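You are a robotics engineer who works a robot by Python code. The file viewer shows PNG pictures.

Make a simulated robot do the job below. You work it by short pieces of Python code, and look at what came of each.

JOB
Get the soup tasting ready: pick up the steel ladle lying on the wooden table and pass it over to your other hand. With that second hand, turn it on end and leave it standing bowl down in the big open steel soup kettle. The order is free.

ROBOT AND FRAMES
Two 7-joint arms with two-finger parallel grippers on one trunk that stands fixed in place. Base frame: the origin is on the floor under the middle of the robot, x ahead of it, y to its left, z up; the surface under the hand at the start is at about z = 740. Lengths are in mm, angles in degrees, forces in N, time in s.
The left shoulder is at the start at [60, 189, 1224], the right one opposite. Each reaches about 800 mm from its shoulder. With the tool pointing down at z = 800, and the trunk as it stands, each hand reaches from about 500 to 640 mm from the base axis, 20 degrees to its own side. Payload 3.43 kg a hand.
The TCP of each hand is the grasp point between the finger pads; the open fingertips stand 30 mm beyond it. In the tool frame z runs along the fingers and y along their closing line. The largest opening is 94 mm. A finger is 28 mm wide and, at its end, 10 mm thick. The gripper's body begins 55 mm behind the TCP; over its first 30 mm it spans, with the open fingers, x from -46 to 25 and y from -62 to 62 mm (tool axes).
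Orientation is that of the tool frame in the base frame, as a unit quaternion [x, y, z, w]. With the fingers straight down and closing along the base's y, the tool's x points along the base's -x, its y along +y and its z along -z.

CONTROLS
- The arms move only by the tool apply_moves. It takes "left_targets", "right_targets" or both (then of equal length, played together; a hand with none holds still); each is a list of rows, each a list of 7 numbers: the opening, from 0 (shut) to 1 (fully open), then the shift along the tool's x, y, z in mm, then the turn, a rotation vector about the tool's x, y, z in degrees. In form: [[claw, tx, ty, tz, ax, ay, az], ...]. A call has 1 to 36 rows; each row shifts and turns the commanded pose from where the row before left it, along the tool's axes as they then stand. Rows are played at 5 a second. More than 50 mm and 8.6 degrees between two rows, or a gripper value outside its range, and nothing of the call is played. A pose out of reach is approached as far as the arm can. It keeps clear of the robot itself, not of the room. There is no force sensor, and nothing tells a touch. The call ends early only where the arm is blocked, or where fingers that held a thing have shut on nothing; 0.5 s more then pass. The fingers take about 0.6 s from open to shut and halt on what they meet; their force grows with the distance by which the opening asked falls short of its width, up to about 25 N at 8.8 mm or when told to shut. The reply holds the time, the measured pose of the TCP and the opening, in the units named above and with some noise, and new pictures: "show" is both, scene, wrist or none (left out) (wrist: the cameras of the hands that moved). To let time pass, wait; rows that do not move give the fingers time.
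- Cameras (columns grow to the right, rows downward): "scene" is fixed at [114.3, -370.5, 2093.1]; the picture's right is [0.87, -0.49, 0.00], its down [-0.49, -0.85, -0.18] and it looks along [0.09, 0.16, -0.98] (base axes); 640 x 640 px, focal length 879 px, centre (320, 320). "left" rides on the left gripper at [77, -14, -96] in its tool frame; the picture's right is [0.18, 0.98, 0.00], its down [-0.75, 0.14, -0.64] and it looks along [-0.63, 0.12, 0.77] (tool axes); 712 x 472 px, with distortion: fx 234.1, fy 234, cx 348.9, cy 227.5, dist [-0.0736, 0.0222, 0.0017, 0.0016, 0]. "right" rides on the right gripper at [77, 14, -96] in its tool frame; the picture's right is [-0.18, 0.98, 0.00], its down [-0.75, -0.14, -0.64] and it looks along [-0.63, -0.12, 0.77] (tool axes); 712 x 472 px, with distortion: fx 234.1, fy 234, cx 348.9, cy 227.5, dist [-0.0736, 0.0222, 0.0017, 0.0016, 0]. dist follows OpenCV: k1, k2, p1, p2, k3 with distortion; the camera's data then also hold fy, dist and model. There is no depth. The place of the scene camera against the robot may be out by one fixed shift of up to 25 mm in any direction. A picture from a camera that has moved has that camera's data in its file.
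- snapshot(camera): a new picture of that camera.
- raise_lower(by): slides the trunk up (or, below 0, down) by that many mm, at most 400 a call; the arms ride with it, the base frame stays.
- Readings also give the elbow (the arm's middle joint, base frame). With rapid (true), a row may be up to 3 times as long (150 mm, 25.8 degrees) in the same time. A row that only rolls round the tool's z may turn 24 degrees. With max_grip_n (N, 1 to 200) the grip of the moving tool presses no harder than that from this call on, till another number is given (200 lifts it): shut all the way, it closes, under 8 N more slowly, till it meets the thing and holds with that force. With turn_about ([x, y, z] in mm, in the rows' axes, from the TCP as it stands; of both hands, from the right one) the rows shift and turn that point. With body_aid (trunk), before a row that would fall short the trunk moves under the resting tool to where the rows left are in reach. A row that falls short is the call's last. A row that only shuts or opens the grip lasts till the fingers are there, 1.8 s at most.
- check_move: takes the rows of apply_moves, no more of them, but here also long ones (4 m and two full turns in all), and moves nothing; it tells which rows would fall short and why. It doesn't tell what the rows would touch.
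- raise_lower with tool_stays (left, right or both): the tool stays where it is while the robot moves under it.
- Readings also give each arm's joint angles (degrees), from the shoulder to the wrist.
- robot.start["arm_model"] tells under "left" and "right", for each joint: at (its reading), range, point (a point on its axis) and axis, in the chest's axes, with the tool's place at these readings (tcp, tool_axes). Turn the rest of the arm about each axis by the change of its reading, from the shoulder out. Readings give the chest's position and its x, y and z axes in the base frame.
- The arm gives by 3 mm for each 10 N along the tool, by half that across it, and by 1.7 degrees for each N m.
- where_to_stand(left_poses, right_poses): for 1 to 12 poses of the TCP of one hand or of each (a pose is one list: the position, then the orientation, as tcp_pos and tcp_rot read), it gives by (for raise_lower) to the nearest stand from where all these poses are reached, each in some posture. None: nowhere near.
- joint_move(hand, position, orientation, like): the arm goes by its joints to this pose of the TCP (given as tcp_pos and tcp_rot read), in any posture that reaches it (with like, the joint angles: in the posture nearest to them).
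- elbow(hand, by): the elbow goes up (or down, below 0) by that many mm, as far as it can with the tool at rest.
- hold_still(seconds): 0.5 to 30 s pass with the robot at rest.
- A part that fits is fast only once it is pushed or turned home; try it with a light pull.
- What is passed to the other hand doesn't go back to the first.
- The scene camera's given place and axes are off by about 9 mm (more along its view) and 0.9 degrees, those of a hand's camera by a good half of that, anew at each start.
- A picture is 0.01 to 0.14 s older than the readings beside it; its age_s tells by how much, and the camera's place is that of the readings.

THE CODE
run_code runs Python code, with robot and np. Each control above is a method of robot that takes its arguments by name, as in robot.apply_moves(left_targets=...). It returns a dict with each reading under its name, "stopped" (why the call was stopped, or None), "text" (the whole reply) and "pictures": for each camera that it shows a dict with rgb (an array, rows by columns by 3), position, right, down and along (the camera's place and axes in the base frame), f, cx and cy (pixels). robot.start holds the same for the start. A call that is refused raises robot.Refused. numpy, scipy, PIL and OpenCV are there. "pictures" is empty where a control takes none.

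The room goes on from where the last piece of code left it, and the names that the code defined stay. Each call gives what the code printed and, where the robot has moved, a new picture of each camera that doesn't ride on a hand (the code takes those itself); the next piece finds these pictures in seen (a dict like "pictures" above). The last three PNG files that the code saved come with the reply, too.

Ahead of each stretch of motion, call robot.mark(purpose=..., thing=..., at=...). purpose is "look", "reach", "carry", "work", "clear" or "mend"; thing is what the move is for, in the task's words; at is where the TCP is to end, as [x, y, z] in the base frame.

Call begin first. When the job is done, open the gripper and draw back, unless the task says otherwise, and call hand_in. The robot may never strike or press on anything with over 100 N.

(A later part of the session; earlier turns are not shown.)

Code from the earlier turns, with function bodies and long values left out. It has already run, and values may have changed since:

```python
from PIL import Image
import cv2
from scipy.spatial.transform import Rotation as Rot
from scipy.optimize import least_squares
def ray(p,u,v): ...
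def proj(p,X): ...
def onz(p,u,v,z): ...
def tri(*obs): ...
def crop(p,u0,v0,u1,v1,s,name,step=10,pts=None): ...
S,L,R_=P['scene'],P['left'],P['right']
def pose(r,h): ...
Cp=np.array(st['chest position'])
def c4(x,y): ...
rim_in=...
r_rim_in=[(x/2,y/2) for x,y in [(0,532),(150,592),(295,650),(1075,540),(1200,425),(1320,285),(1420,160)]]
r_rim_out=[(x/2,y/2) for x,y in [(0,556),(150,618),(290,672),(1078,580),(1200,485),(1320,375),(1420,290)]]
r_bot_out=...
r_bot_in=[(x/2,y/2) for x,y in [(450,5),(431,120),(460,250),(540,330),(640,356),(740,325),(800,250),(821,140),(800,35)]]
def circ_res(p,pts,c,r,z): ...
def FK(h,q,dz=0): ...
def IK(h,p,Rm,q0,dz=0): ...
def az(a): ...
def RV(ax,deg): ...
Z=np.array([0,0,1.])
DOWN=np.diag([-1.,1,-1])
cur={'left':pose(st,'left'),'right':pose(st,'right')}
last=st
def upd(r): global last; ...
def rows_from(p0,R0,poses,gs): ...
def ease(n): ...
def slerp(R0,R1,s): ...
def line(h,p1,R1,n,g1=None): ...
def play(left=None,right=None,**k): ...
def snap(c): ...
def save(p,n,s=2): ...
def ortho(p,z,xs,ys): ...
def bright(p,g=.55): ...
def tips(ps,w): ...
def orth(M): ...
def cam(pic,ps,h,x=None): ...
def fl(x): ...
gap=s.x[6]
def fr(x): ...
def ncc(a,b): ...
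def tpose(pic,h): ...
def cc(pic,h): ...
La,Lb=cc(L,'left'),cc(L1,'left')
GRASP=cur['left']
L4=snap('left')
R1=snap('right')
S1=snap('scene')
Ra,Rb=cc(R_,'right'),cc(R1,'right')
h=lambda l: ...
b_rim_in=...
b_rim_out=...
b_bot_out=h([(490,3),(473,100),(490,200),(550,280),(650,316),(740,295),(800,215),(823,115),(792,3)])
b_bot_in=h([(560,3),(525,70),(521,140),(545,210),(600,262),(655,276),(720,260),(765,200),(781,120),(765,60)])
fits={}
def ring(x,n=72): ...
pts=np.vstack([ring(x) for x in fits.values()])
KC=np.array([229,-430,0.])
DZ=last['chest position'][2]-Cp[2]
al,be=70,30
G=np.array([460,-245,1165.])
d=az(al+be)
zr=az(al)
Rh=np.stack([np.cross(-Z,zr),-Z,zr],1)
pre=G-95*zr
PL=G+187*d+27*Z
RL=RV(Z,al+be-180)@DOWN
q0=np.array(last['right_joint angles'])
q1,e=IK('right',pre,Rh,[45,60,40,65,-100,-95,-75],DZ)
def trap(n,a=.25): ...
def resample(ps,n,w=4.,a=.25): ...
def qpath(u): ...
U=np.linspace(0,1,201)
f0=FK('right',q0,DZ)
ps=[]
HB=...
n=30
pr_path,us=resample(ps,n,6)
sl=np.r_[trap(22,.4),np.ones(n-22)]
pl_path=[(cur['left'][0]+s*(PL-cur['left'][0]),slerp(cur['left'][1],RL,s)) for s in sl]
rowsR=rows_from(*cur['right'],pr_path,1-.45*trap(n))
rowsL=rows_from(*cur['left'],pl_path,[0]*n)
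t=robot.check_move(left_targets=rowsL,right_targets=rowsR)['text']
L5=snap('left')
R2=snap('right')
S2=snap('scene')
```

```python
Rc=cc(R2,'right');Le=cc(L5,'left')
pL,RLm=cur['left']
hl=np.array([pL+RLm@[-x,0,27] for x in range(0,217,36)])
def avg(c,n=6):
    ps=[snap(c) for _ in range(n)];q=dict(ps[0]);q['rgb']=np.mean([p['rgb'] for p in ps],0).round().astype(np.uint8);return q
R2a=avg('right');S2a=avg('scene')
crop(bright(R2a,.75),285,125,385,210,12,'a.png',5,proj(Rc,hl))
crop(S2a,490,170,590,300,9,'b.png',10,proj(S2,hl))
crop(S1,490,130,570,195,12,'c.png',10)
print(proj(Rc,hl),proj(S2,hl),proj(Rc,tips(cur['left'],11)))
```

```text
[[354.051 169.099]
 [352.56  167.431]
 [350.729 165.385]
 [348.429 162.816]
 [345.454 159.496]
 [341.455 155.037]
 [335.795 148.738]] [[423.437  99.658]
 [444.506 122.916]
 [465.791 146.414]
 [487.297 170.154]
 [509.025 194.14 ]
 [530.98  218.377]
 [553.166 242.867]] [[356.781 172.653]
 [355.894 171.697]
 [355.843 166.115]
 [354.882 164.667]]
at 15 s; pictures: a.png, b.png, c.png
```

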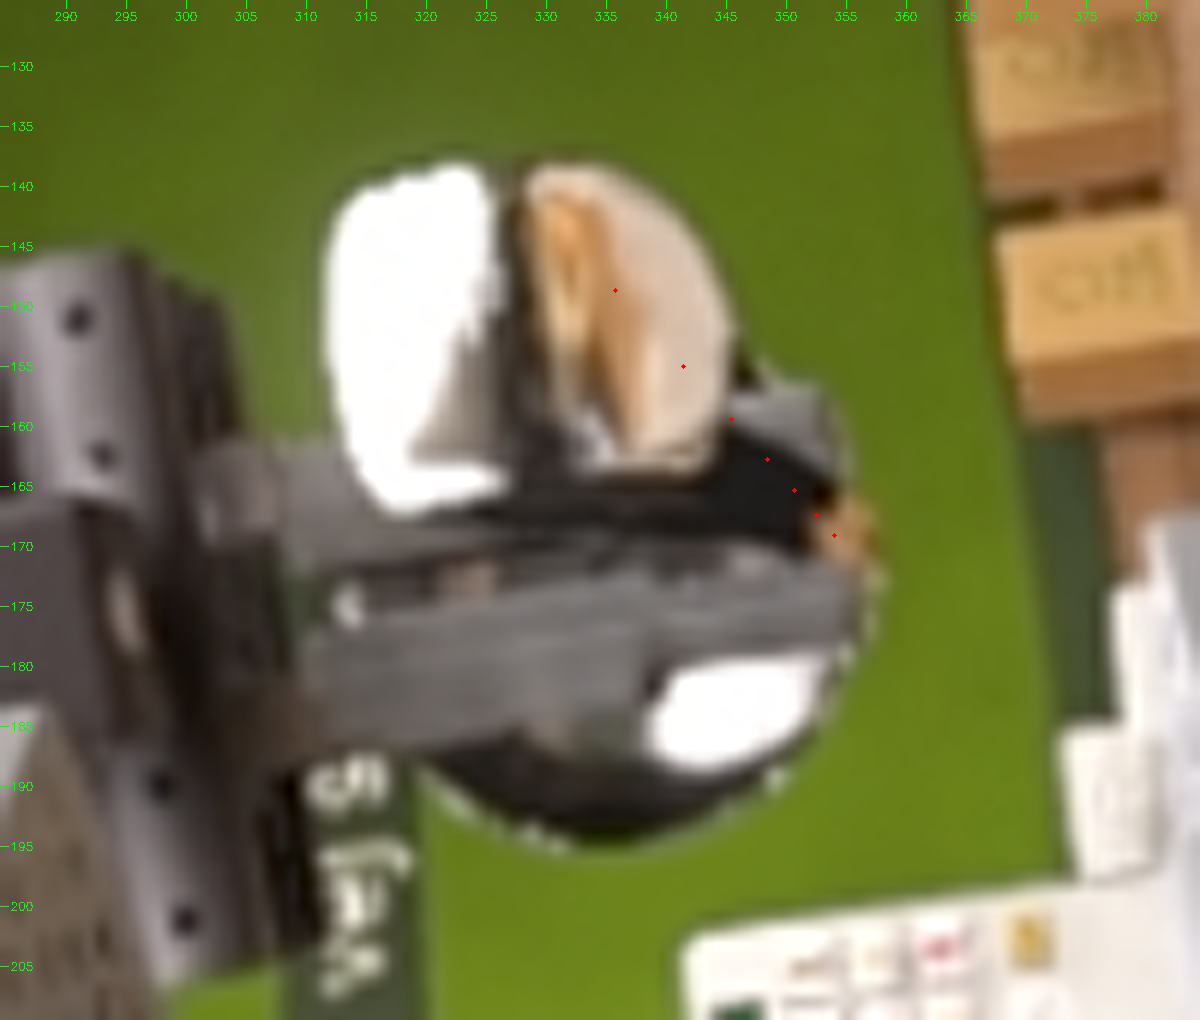

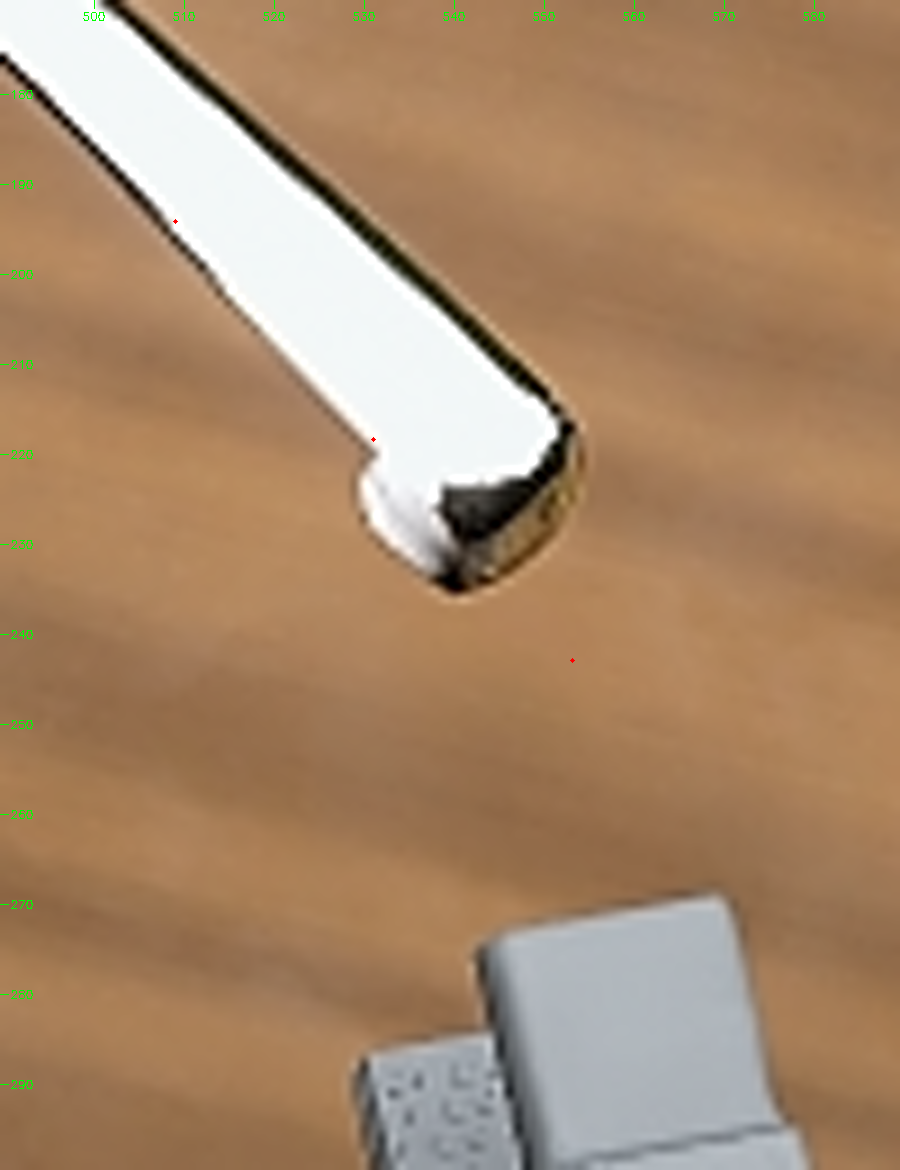

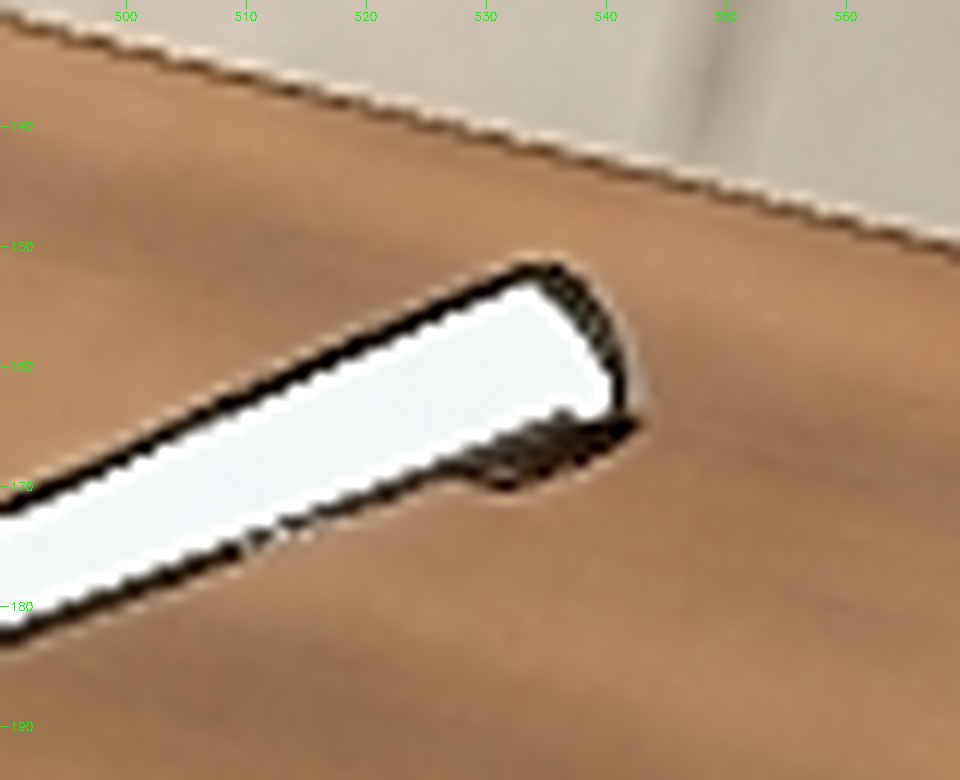

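```python
pR,RR=cur['right'];w=(53.1+gap)/2
known=[(pR+RR@[-14,w,30],(529.3,287),1),(pR+RR@[-14,-w,30],(542.3,275),1),(pR+RR@[14,-w-8,30],(569.7,268.7),.7),
 (np.array([499.5,114,740]),(373.5,104),.5),(np.array([599,-458,741]),(619.5,371),.3),
 (tpose(L,'left')[0]+tpose(L,'left')[1]@[14,-56,30],(415.5,211.3),.6),(tpose(L,'left')[0]+tpose(L,'left')[1]@[14,48.2,30],(373,144.7),.6)]
def scam(x,p=S):
    q=dict(p);Rm=Rot.from_rotvec(np.radians(x[3:])).as_matrix()
    q['position']=p['position']+x[:3]
    for k in('right','down','along'):q[k]=Rm@p[k]
    return q
def fs(x):
    c=scam(x)
    return np.r_[np.concatenate([(proj(c,X)-uv)*wt for X,uv,wt in known]),np.array(circ_res(c,rim_in,fits['rim_in'][:2],*fits['rim_in'][2:]))*.25,x[:3]/12,x[3:]/.8]
s=least_squares(fs,np.zeros(6));SX=s.x;print(SX,s.fun.round(1))
Sc=scam(SX)
def inL(X,ps=None):
    ps=cur['left'] if ps is None else ps;return (X-ps[0])@ps[1]
X,e=tri((Sc,549,229.5),(Rc,328,151));print('hook end',X,e,inL(X))
# points of the hook on planes across the handle
def onx(c,u,v,x):
    o,dd=ray(c,u,v);o2=inL(o);d2=dd@cur['left'][1];return o2+d2*(x-o2[0])/d2[0]
for nm,uv,x in [('top',(311.7,152.5),-188),('bottom',(345.3,152),-188),('side+',(327,138),-197),('side-',(327,165),-197),('finger',(356.5,172),-14),('handle at finger',(352.5,168.5),-14)]:
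    print(nm,onx(Rc,*uv,x))
def orthoL(c,ps,zt,s=.25):
    xs=np.arange(115,-225,-s);ys=np.arange(50,-50,-s);Xg,Yg=np.meshgrid(xs,ys)
    W=ps[0]+np.stack([Xg.ravel(),Yg.ravel(),zt(Xg.ravel())],1)@ps[1].T;uv=proj(c,W).astype(np.float32)
    im=cv2.remap(c['rgb'],uv[:,0].reshape(Xg.shape),uv[:,1].reshape(Xg.shape),cv2.INTER_CUBIC).copy()
    for x in range(100,-221,-20):
        cv2.circle(im,(int((115-x)/s),int(50/s)),2,(255,0,0),-1);cv2.putText(im,str(x),(int((115-x)/s)-12,20),0,.4,(0,255,0),1)
    return im
zt=lambda x:22+x*0.09
Image.fromarray(np.vstack([orthoL(scam(SX,S2a),cur['left'],zt),orthoL(scam(SX,S),GRASP,zt),orthoL(La,GRASP,zt)])).save('a.png')
def sideL(c,ps,y0,s=.25):
    xs=np.arange(115,-225,-s);zs=np.arange(-70,50,s);Xg,Zg=np.meshgrid(xs,zs)
    W=ps[0]+np.stack([Xg.ravel(),np.full(Xg.size,y0),Zg.ravel()],1)@ps[1].T;uv=proj(c,W).astype(np.float32)
    im=cv2.remap(c['rgb'],uv[:,0].reshape(Xg.shape),uv[:,1].reshape(Xg.shape),cv2.INTER_CUBIC).copy()
    for x in range(100,-221,-20):
        for z in (0,10,20,30): cv2.circle(im,(int((115-x)/s),int((z+70)/s)),2,(255,0,0),-1)
        cv2.putText(im,str(x),(int((115-x)/s)-12,20),0,.4,(0,255,0),1)
    return im
Image.fromarray(np.vstack([sideL(Rb,tpose(L4,'left'),0),sideL(scam(SX,S2a),cur['left'],-10.5)])).save('b.png')
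```

```text
[-0.525  1.07  -1.492  0.043  0.08  -0.912] [ 0.7 -0.1 -0.3  0.4  0.3  0.1  0.2  0.4  0.4  0.5 -0.5 -0.2 -0.3  0.1
 -0.8 -0.4 -0.4 -0.1  0.8  0.4 -0.2  0.1  0.2 -1.  -0.1 -0.   0.1 -0.1
  0.1  0.1 -1.1]
hook end [ 463.115 -261.03  1174.75 ] [0.6, 0.6] [-206.132    1.578   19.406]
top [-188.       5.179    2.858]
bottom [-188.       0.811   31.35 ]
side+ [-197.      12.763   19.106]
side- [-197.      -8.311   15.684]
finger [-14.     -6.111  30.877]
handle at finger [-14.      0.229  25.431]
at 15 s; pictures: a.png, b.png
```

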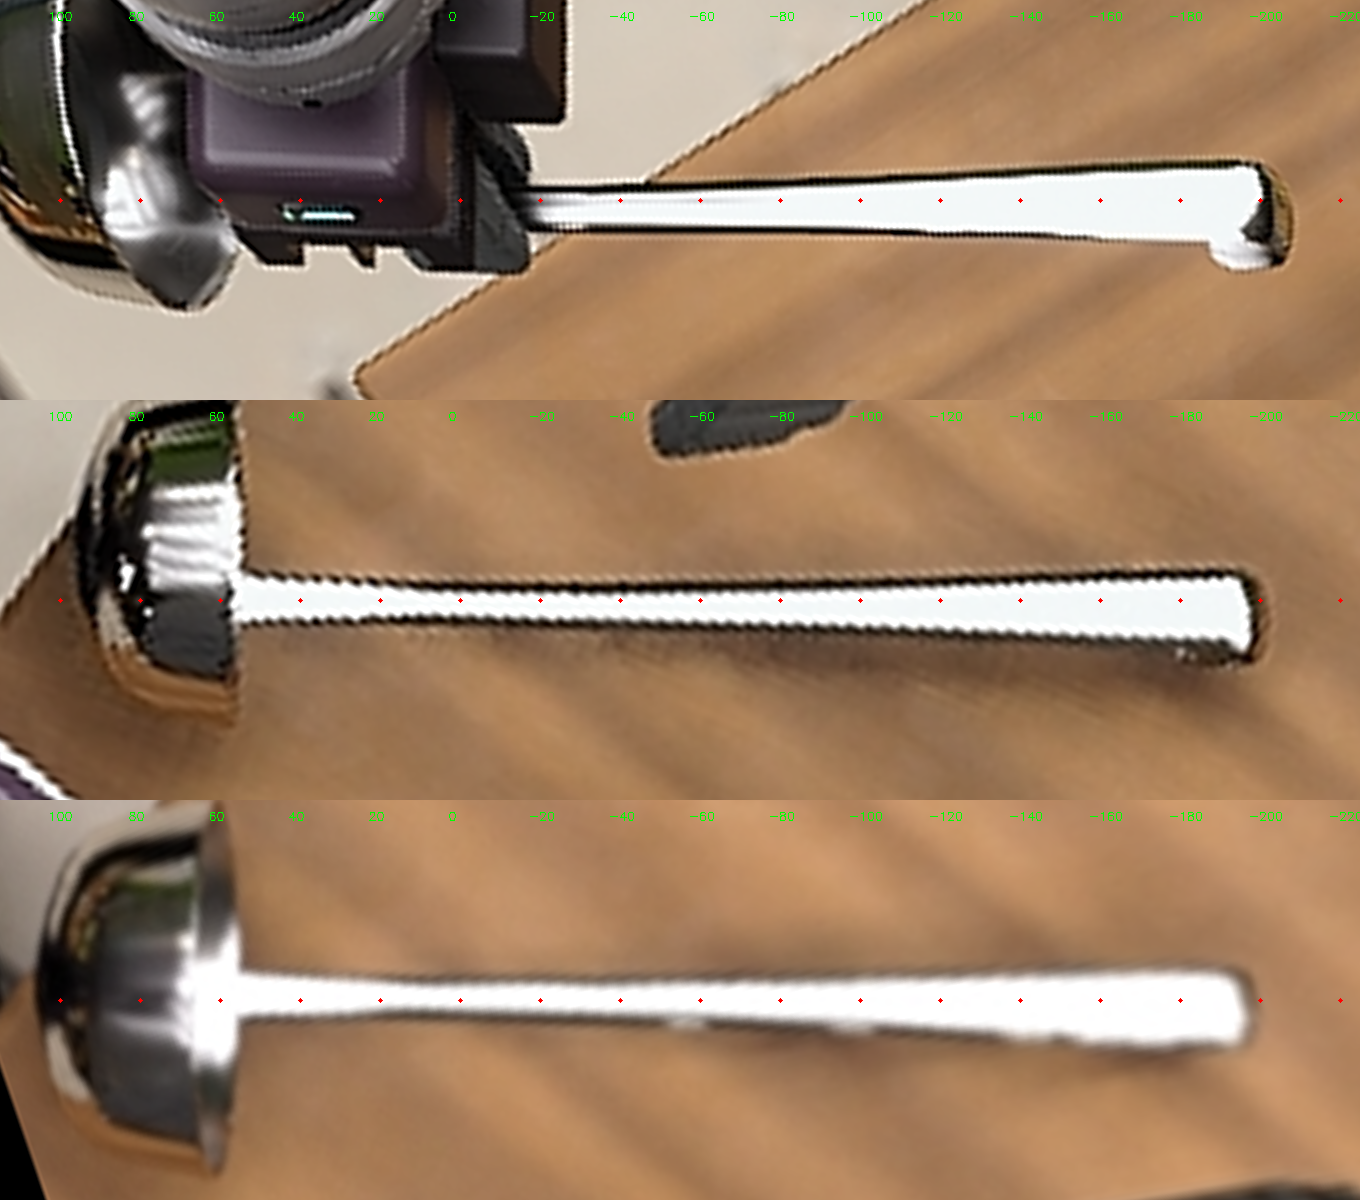

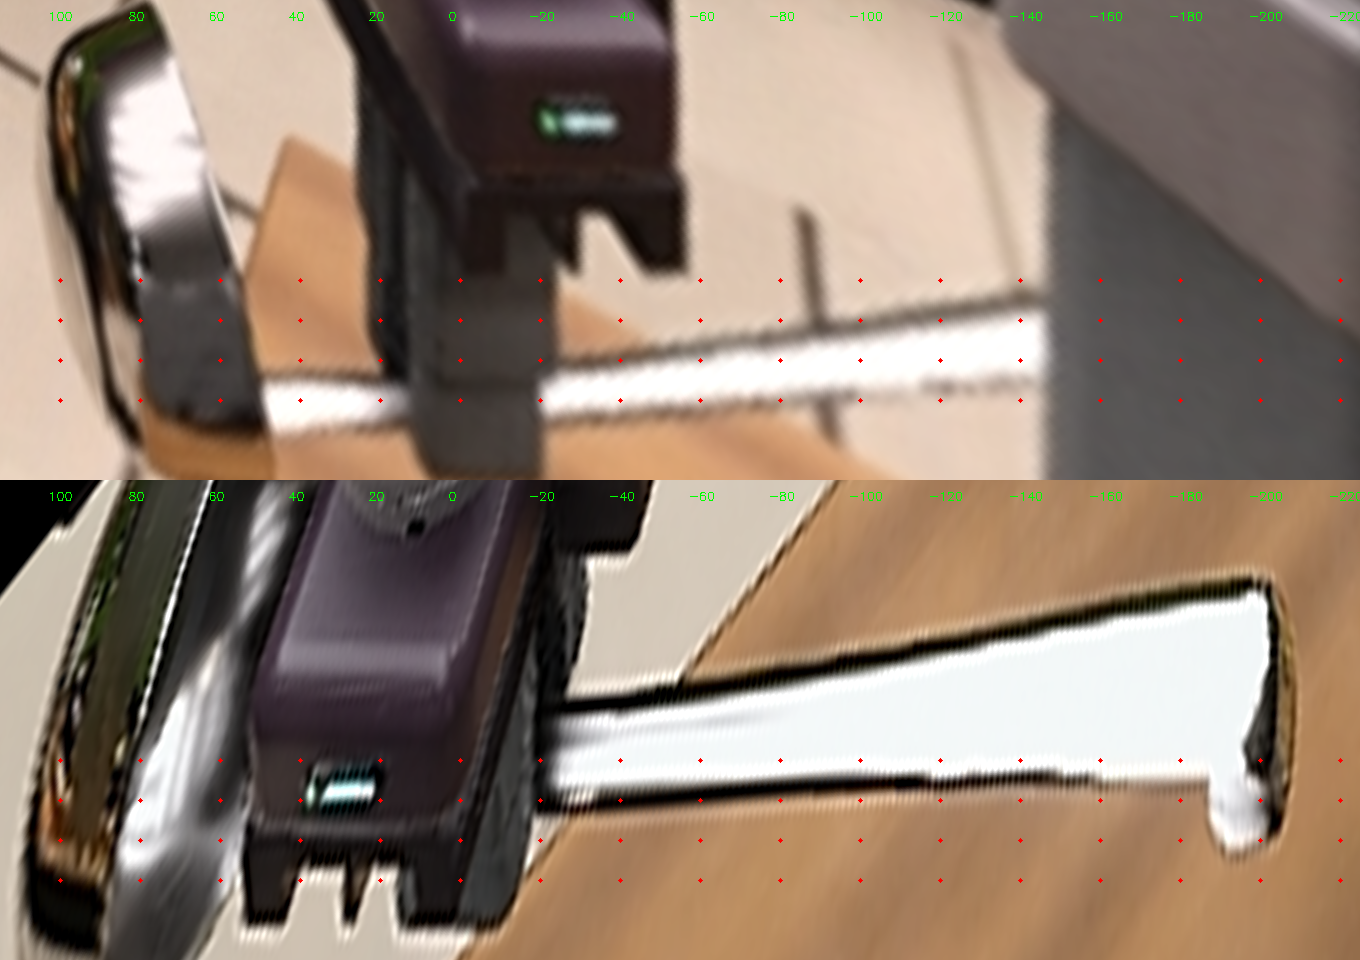

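```python
pL,RLm=cur['left'];be=47
dl=RLm@np.array([.994,-.004,.108]);dl/=np.linalg.norm(dl);wl=RLm[:,1]-dl*(dl@RLm[:,1]);wl/=np.linalg.norm(wl)
nl=np.cross(wl,dl);print(dl,wl,nl)
zr=np.cos(np.radians(be))*dl+np.sin(np.radians(be))*wl;Rh=np.stack([np.cross(-nl,zr),-nl,zr],1)
cross=pL+RLm@[-148,.8,10.4];G=cross-7*zr
hook=np.array([pL+RLm@[x,y,z] for x in(-185,-195,-206) for y in(-10,12) for z in(3,31)])
p0,R0=cur['right'];ctl=G-75*zr
path=[((1-s)**2*p0+2*s*(1-s)*ctl+s*s*G,slerp(R0,Rh,min(1,1-(1-s)**1.6))) for s in ease(9)]
for p,Rm in path:
    hk=(hook-p)@Rm;print(p.round(),'hook x min',hk[:,0].min().round(1),'z',hk[:,2].min().round(),'y',hk[:,1].min().round(),hk[:,1].max().round())
rowsR=rows_from(p0,R0,path,.55-.2*ease(9));print(robot.check_move(right_targets=rowsR)['text'])
q,e=IK('right',G,Rh,last['right_joint angles'],DZ);print(q.round(),e)
HF=np.stack([dl,wl,nl],1)   # handle frame: toward bowl, across, toward bowl's side
def handleR(a,lean):
    o=az(a);dd=-(np.cos(np.radians(lean))*Z+np.sin(np.radians(lean))*o);nn=-np.cos(np.radians(lean))*o+np.sin(np.radians(lean))*Z
    return np.stack([dd,np.cross(dd,nn),nn],1)
for a in(-80,-65,-50,-35):
    Rf=handleR(a,5)@HF.T@Rh;pf=KC+az(a)*130+Z*1051-7*Rf[:,2]
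    qa,ea=IK('right',KC+az(a)*110+Z*1310,Rf,q,DZ);qb,eb=IK('right',pf,Rf,qa,DZ)
    print(a,round(np.linalg.det(Rf),2),qa.round(),round(ea,1),qb.round(),round(eb,1),proj(Sc,FK('right',qb,DZ)[2][[1,3,5]]).round().tolist(),proj(Sc,pf).round(),proj(Sc,KC+az(a)*75+Z*840).round())
```

```text
[-0.176  0.979 -0.106] [0.984 0.177 0.002] [-0.02   0.104  0.994]
[ 424. -330. 1168.] hook x min -9.5 z 73.0 y -24.0 5.0
[ 421. -319. 1172.] hook x min -5.8 z 63.0 y -21.0 8.0
[ 419. -302. 1176.] hook x min -0.5 z 49.0 y -17.0 12.0
[ 418. -281. 1181.] hook x min 5.4 z 32.0 y -12.0 17.0
[ 422. -260. 1184.] hook x min 10.8 z 13.0 y -8.0 22.0
[ 430. -240. 1185.] hook x min 14.8 z -7.0 y -5.0 25.0
[ 438. -224. 1185.] hook x min 17.0 z -24.0 y -4.0 26.0
[ 445. -213. 1185.] hook x min 17.7 z -36.0 y -3.0 27.0
[ 448. -210. 1184.] hook x min 17.8 z -41.0 y -3.0 27.0
every row is in reach
[ 35.  37.  62.  72. -89. -86. -86.] 0.010144895441422823
-80 1.0 [  84.    4.   55.   72. -129.  -68. -120.] 0.0 [  84.   48.   58.   48. -119.  -56. -142.] 0.0 [[151.0, 323.0], [344.0, 599.0], [431.0, 700.0]] [507. 571.] [450. 522.]
-65 1.0 [  79.   11.   52.   64. -134.  -76. -123.] 0.0 [  79.   55.   51.   43. -128.  -63. -139.] 0.0 [[151.0, 323.0], [381.0, 586.0], [488.0, 699.0]] [527. 548.] [459. 511.]
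-50 1.0 [  73.   18.   49.   58. -139.  -84. -126.] 0.0 [  73.   61.   44.   37. -136.  -70. -139.] 0.0 [[151.0, 323.0], [415.0, 565.0], [542.0, 683.0]] [540. 522.] [465. 498.]
-35 1.0 [  67.   23.   46.   53. -144.  -91. -130.] 0.0 [  66.   67.   39.   33. -142.  -76. -140.] 0.0 [[151.0, 323.0], [443.0, 537.0], [590.0, 652.0]] [546. 493.] [468. 484.]
at 15 s; pictures: scene
```

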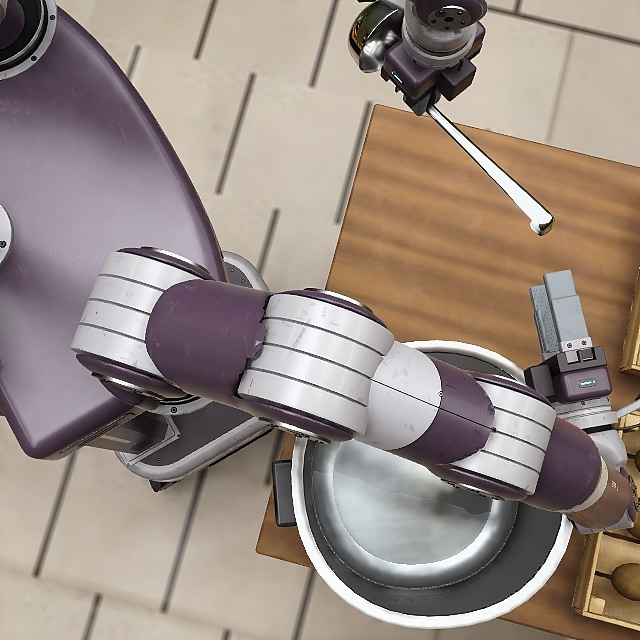

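```python
cross=pL+RLm@[-146,.8,10.6];G=cross-7*zr
rel0=(p0-G)@Rh;print(rel0)
path=[]
for s in trap(10,.4):
    f=max(0,1-s/.62)**2;g=max(0,1-s/.8)**2
    path.append((G+Rh@[rel0[0]*f-2*np.sin(np.pi*s),rel0[1]*(1-s)**1.5,rel0[2]*(1-s)],slerp(Rh,R0,g)))
ok=True
for p,Rm in path:
    hk=(hook-p)@Rm;m=hk[hk[:,2]<38];print(p.round(),'hook x min',hk[:,0].min().round(1),'z',hk[:,2].min().round(),'y',hk[:,1].min().round(),hk[:,1].max().round())
    if len(m) and m[:,0].min()<18: ok=False
rowsR=rows_from(p0,R0,path,[.55]*6+[.5,.43,.35,.3]);print(np.array(rowsR).round(1))
t=robot.check_move(right_targets=rowsR)['text'];print(t,ok)
if ok and 'every row' in t:
    robot.mark(purpose='reach',thing='steel ladle, held by the left hand',at=[float(x) for x in G.round()])
    r=play(right=rowsR)
    R3=avg('right');save(R3,'a.png');S3=avg('scene');cur['right']=tpose(R3,'right');print(cur['right'][0],G)
    Rd=cc(R3,'right')
    hl=np.array([pL+RLm@[x,y,26.7+.11*x] for x in range(0,-190,-20) for y in(.8,)])
    crop(bright(R3,.75),250,110,450,300,6,'b.png',10,proj(Rd,np.vstack([hl,hook])))
    crop(S3,450,130,600,280,7,'c.png')
```

```text
[  56.239   30.319 -113.057]
[ 423. -329. 1167.] hook x min -8.5 z 71.0 y -24.0 4.0
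[ 418. -313. 1169.] hook x min -2.1 z 60.0 y -24.0 5.0
[ 413. -293. 1171.] hook x min 6.8 z 44.0 y -22.0 8.0
[ 411. -272. 1175.] hook x min 15.3 z 28.0 y -18.0 12.0
[ 414. -254. 1178.] hook x min 20.5 z 13.0 y -14.0 16.0
[ 422. -240. 1180.] hook x min 21.3 z -2.0 y -10.0 20.0
[ 432. -227. 1183.] hook x min 20.5 z -17.0 y -7.0 24.0
[ 440. -217. 1184.] hook x min 19.9 z -30.0 y -4.0 26.0
[ 446. -210. 1184.] hook x min 19.4 z -39.0 y -3.0 27.0
[ 448. -208. 1184.] hook x min 19.2 z -42.0 y -3.0 27.0
[[  0.6  -4.   -0.6   4.5  -0.3   1.1  -0.2]
 [  0.6 -10.4  -1.9  12.2  -0.9   2.9  -0.6]
 [  0.6 -13.1  -3.2  16.7  -1.1   3.8  -0.8]
 [  0.6 -11.4  -4.1  17.7  -1.1   3.6  -0.8]
 [  0.6  -6.7  -4.3  16.6  -0.8   2.7  -0.6]
 [  0.6  -1.3  -4.   16.   -0.5   1.7  -0.4]
 [  0.5   0.7  -3.3  15.6  -0.2   0.6  -0.1]
 [  0.4   0.6  -2.1  13.2  -0.    0.   -0. ]
 [  0.4   0.5  -0.9   8.8   0.    0.    0. ]
 [  0.3   0.2  -0.1   3.1   0.    0.    0. ]]
every row is in reach True
time_s: 17.3
left_tcp_pos: [426.6, -59.6, 1193.4]
left_tcp_rot: [0.643, 0.765, 0.002, -0.001]
left_gripper_width: 10.9
left_joint angles: [-34.1, 40.6, 8.1, 93.3, -0.2, 37.9, -45.7]
left_elbow: [264.0, 50.8, 1591.5]
right_tcp_pos: [448.1, -205.5, 1184.3]
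right_tcp_rot: [0.703, -0.204, 0.237, -0.638]
right_gripper_width: 27.6
right_joint angles: [34.2, 34.4, 65.4, 70.5, -88.4, -85.5, -84.6]
right_elbow: [261.1, -323.4, 1463.2]
right joints allow a turn about the tool's z of: [270.0, -100.0]
trunk travel left (down, up): [-966.0, 24.0]
chest position: [2.4, -0.4, 1391.2]
chest axes: [[1.0, 0.0, -0.0018], [0.0, 1.0, 0.0013], [0.0018, -0.0013, 1.0]]
[ 446.6   -205.449 1183.508] [ 447.713 -207.547 1184.194]
at 17 s; pictures: scene, a.png, b.png, c.png
```

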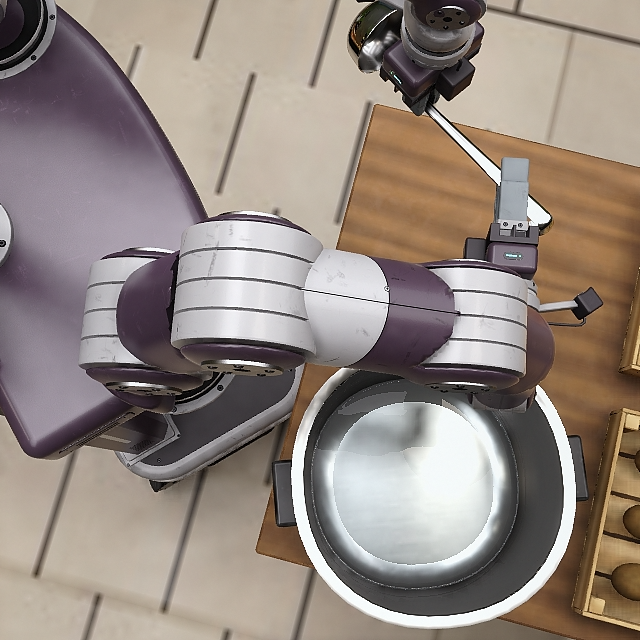

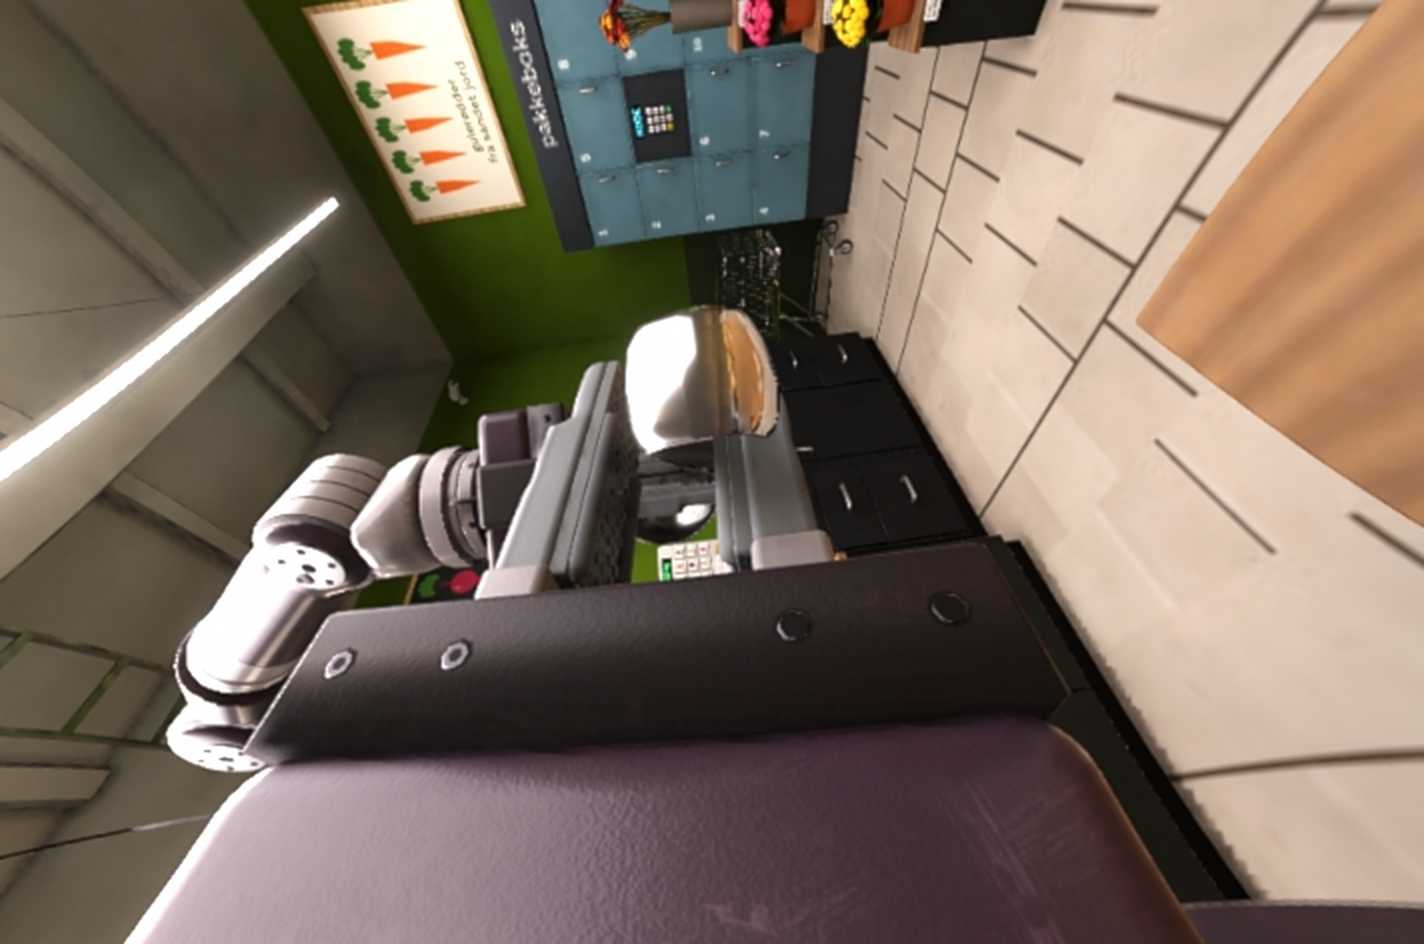

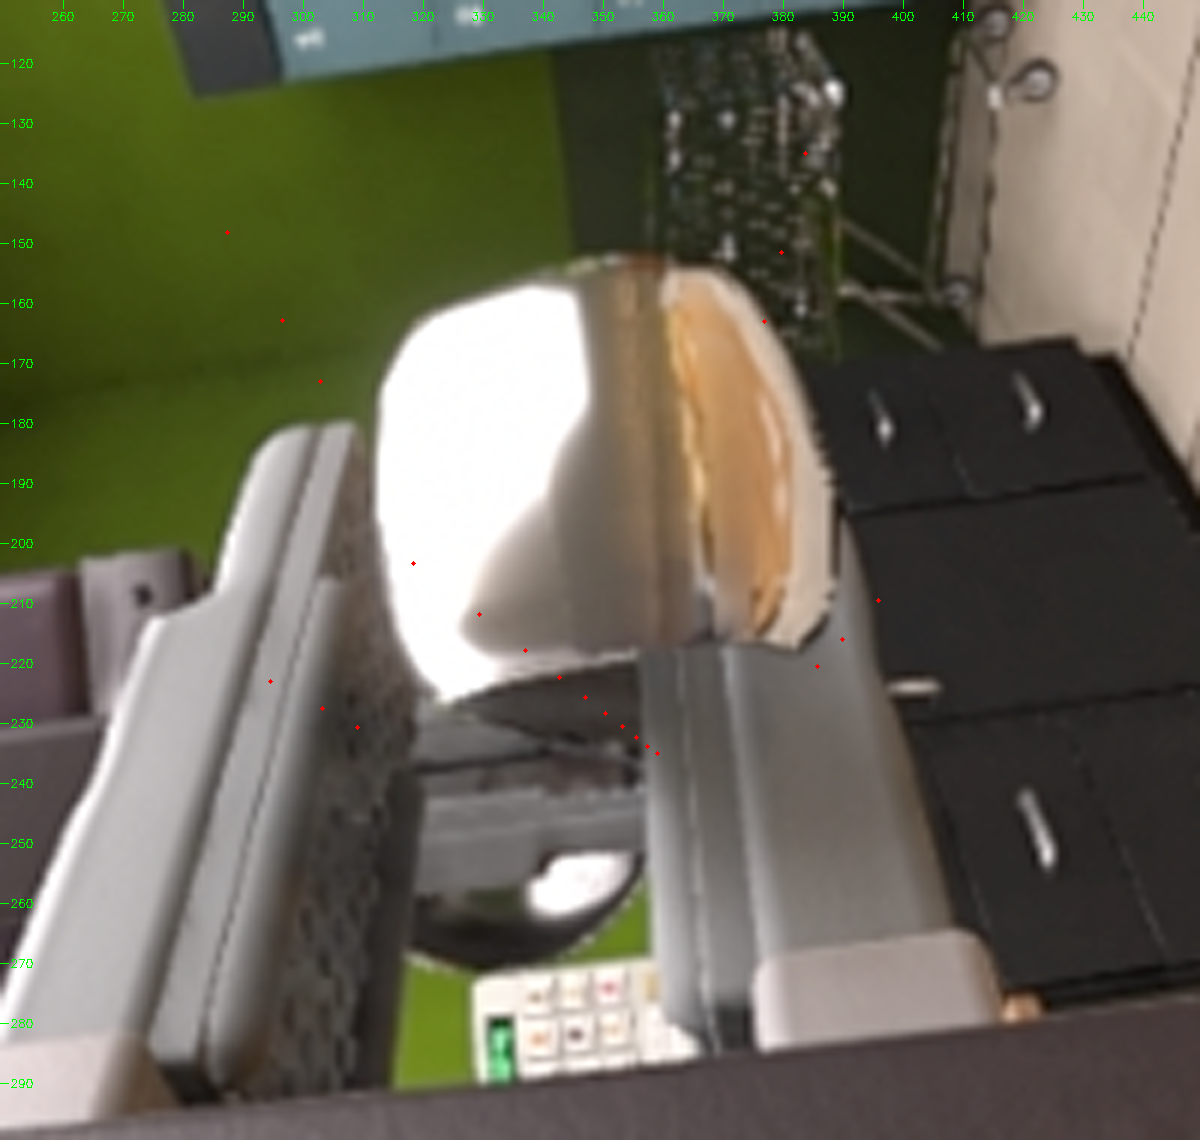

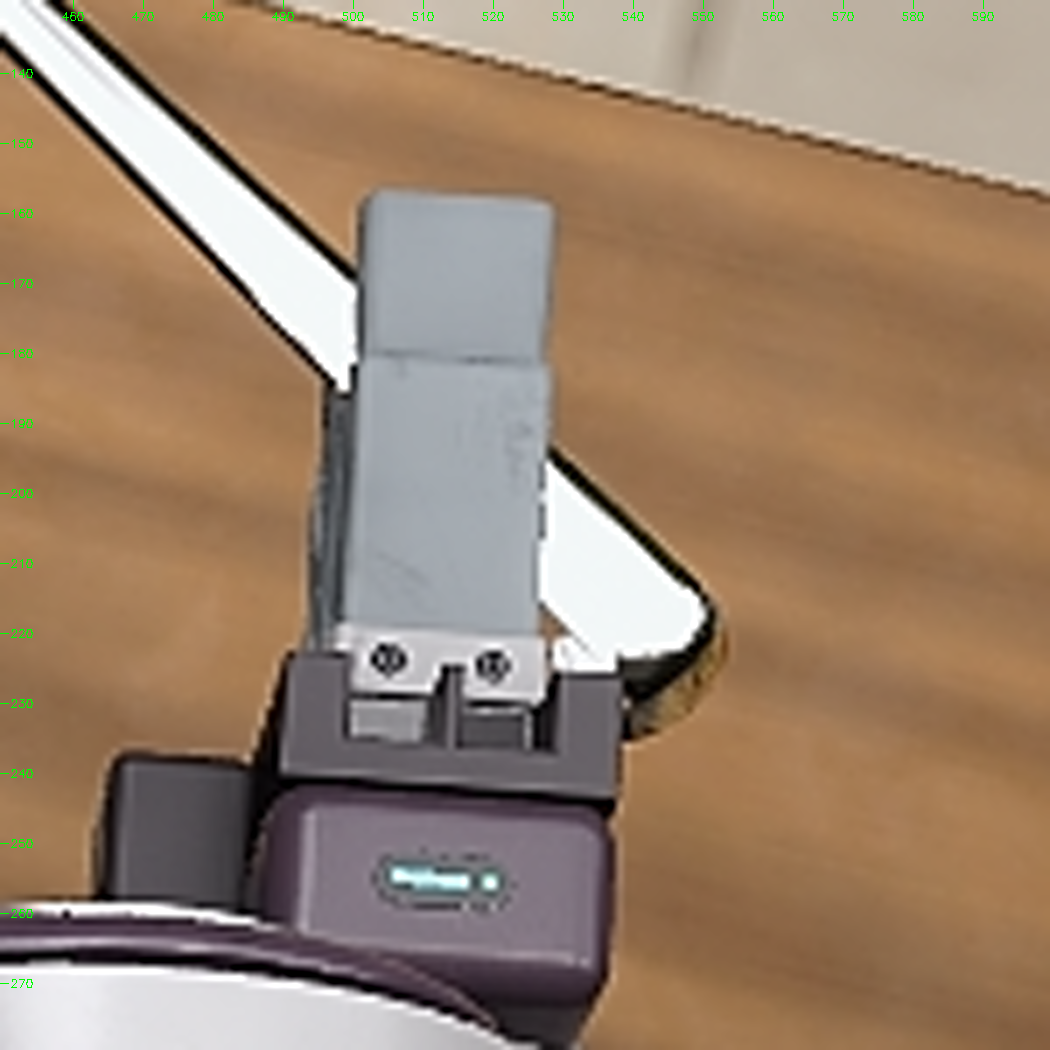

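```python
L6=snap('left');pl6=tpose(L6,'left');print(pl6[0],pL)
def inR(X,ps=None):
    ps=cur['right'] if ps is None else ps;return (X-ps[0])@ps[1]
for nm,uv,x in [('top',(312,190),-188),('top',(312,190),-193),('bottom',(389,200),-190),('bottom',(389,200),-195),('side+',(355,151.5),-200),('side-',(360,217.5),-200),('corner',(323,226),-186),('corner',(323,226),-192)]:
    Xl=onx(Rd,*uv,x);print(nm,Xl,inR(pL+RLm@Xl))
for nm,a,b in[('top',(311.7,152.5),(312,190)),('bot',(345.3,155),(389,200)),('side+',(328,138),(355,151.5)),('corner',(317.5,167.3),(323,226)),('botcorner',(343.5,163.3),(383,217.5))]:
    X,e=tri((Rc,*a),(Rd,*b));print(nm,inL(X),inR(X),e)
print(np.abs(L6['rgb'][0:200,250:620].astype(int)-L5['rgb'][0:200,250:620]).mean())
```

```text
[ 425.779  -58.428 1194.627] [ 425.797  -58.345 1194.646]
top [-188.       3.347    4.785] [ 34.675  -1.838 -21.446]
top [-193.       1.828    5.512] [ 37.179  -0.58  -25.916]
bottom [-190.      -4.262   30.623] [ 28.996  24.109 -26.348]
bottom [-195.      -5.33    29.705] [ 31.93   23.729 -30.617]
side+ [-200.       9.964   20.86 ] [ 46.719  15.375 -23.643]
side- [-200.     -10.455   19.61 ] [ 32.733  14.246 -38.529]
corner [-186.      -9.582    6.95 ] [ 24.163   0.176 -29.274]
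corner [-192.     -10.41     7.642] [ 27.866   1.501 -33.932]
top [-191.154    3.266    3.773] [ 38.056  -0.805 -24.341] [1.7, 1.7]
bot [-191.553   -3.595   30.085] [ 31.658  25.433 -27.537] [1.0, 1.0]
side+ [-201.014   10.362   19.957] [ 48.852  16.307 -24.716] [1.2, 1.2]
corner [-209.671  -11.751    9.269] [ 40.608   6.718 -47.481] [1.2, 1.2]
botcorner [-191.655   -9.584   27.409] [ 27.796  22.813 -32.147] [0.6, 0.6]
3.0680405405405407
at 17 s; pictures: none, as the robot has not moved
```

```python
r=play(right=[[0.17,2,1,0,0,0,0],[0,0,0,0,0,0,0]])
R4=avg('right');save(R4,'a.png');L7=snap('left');save(L7,'b.png');S4=avg('scene')
cur['right']=tpose(R4,'right');cur['left']=tpose(L7,'left');print(cur['right'][0],cur['left'][0])
crop(bright(R4,.75),250,110,450,300,6,'c.png',10)
```

```text
time_s: 18.0
left_tcp_pos: [427.7, -60.8, 1193.5]
left_tcp_rot: [0.641, 0.767, 0.003, 0.0]
left_gripper_width: 10.9
left_joint angles: [-34.2, 40.7, 8.1, 93.1, -0.5, 38.1, -45.2]
left_elbow: [264.0, 50.8, 1591.5]
right_tcp_pos: [448.6, -208.1, 1182.6]
right_tcp_rot: [0.705, -0.203, 0.236, -0.638]
right_gripper_width: 7.7
right_joint angles: [34.2, 34.8, 65.2, 70.1, -88.5, -85.3, -84.4]
right_elbow: [261.3, -325.1, 1463.0]
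right joints allow a turn about the tool's z of: [270.0, -100.0]
trunk travel left (down, up): [-966.0, 24.0]
chest position: [2.5, -0.7, 1391.2]
chest axes: [[1.0, 0.0, -0.0019], [0.0, 1.0, 0.0014], [0.0019, -0.0014, 1.0]]
[ 448.033 -205.845 1182.965] [ 425.657  -60.233 1194.23 ]
at 18 s; pictures: scene, a.png, b.png, c.png
```

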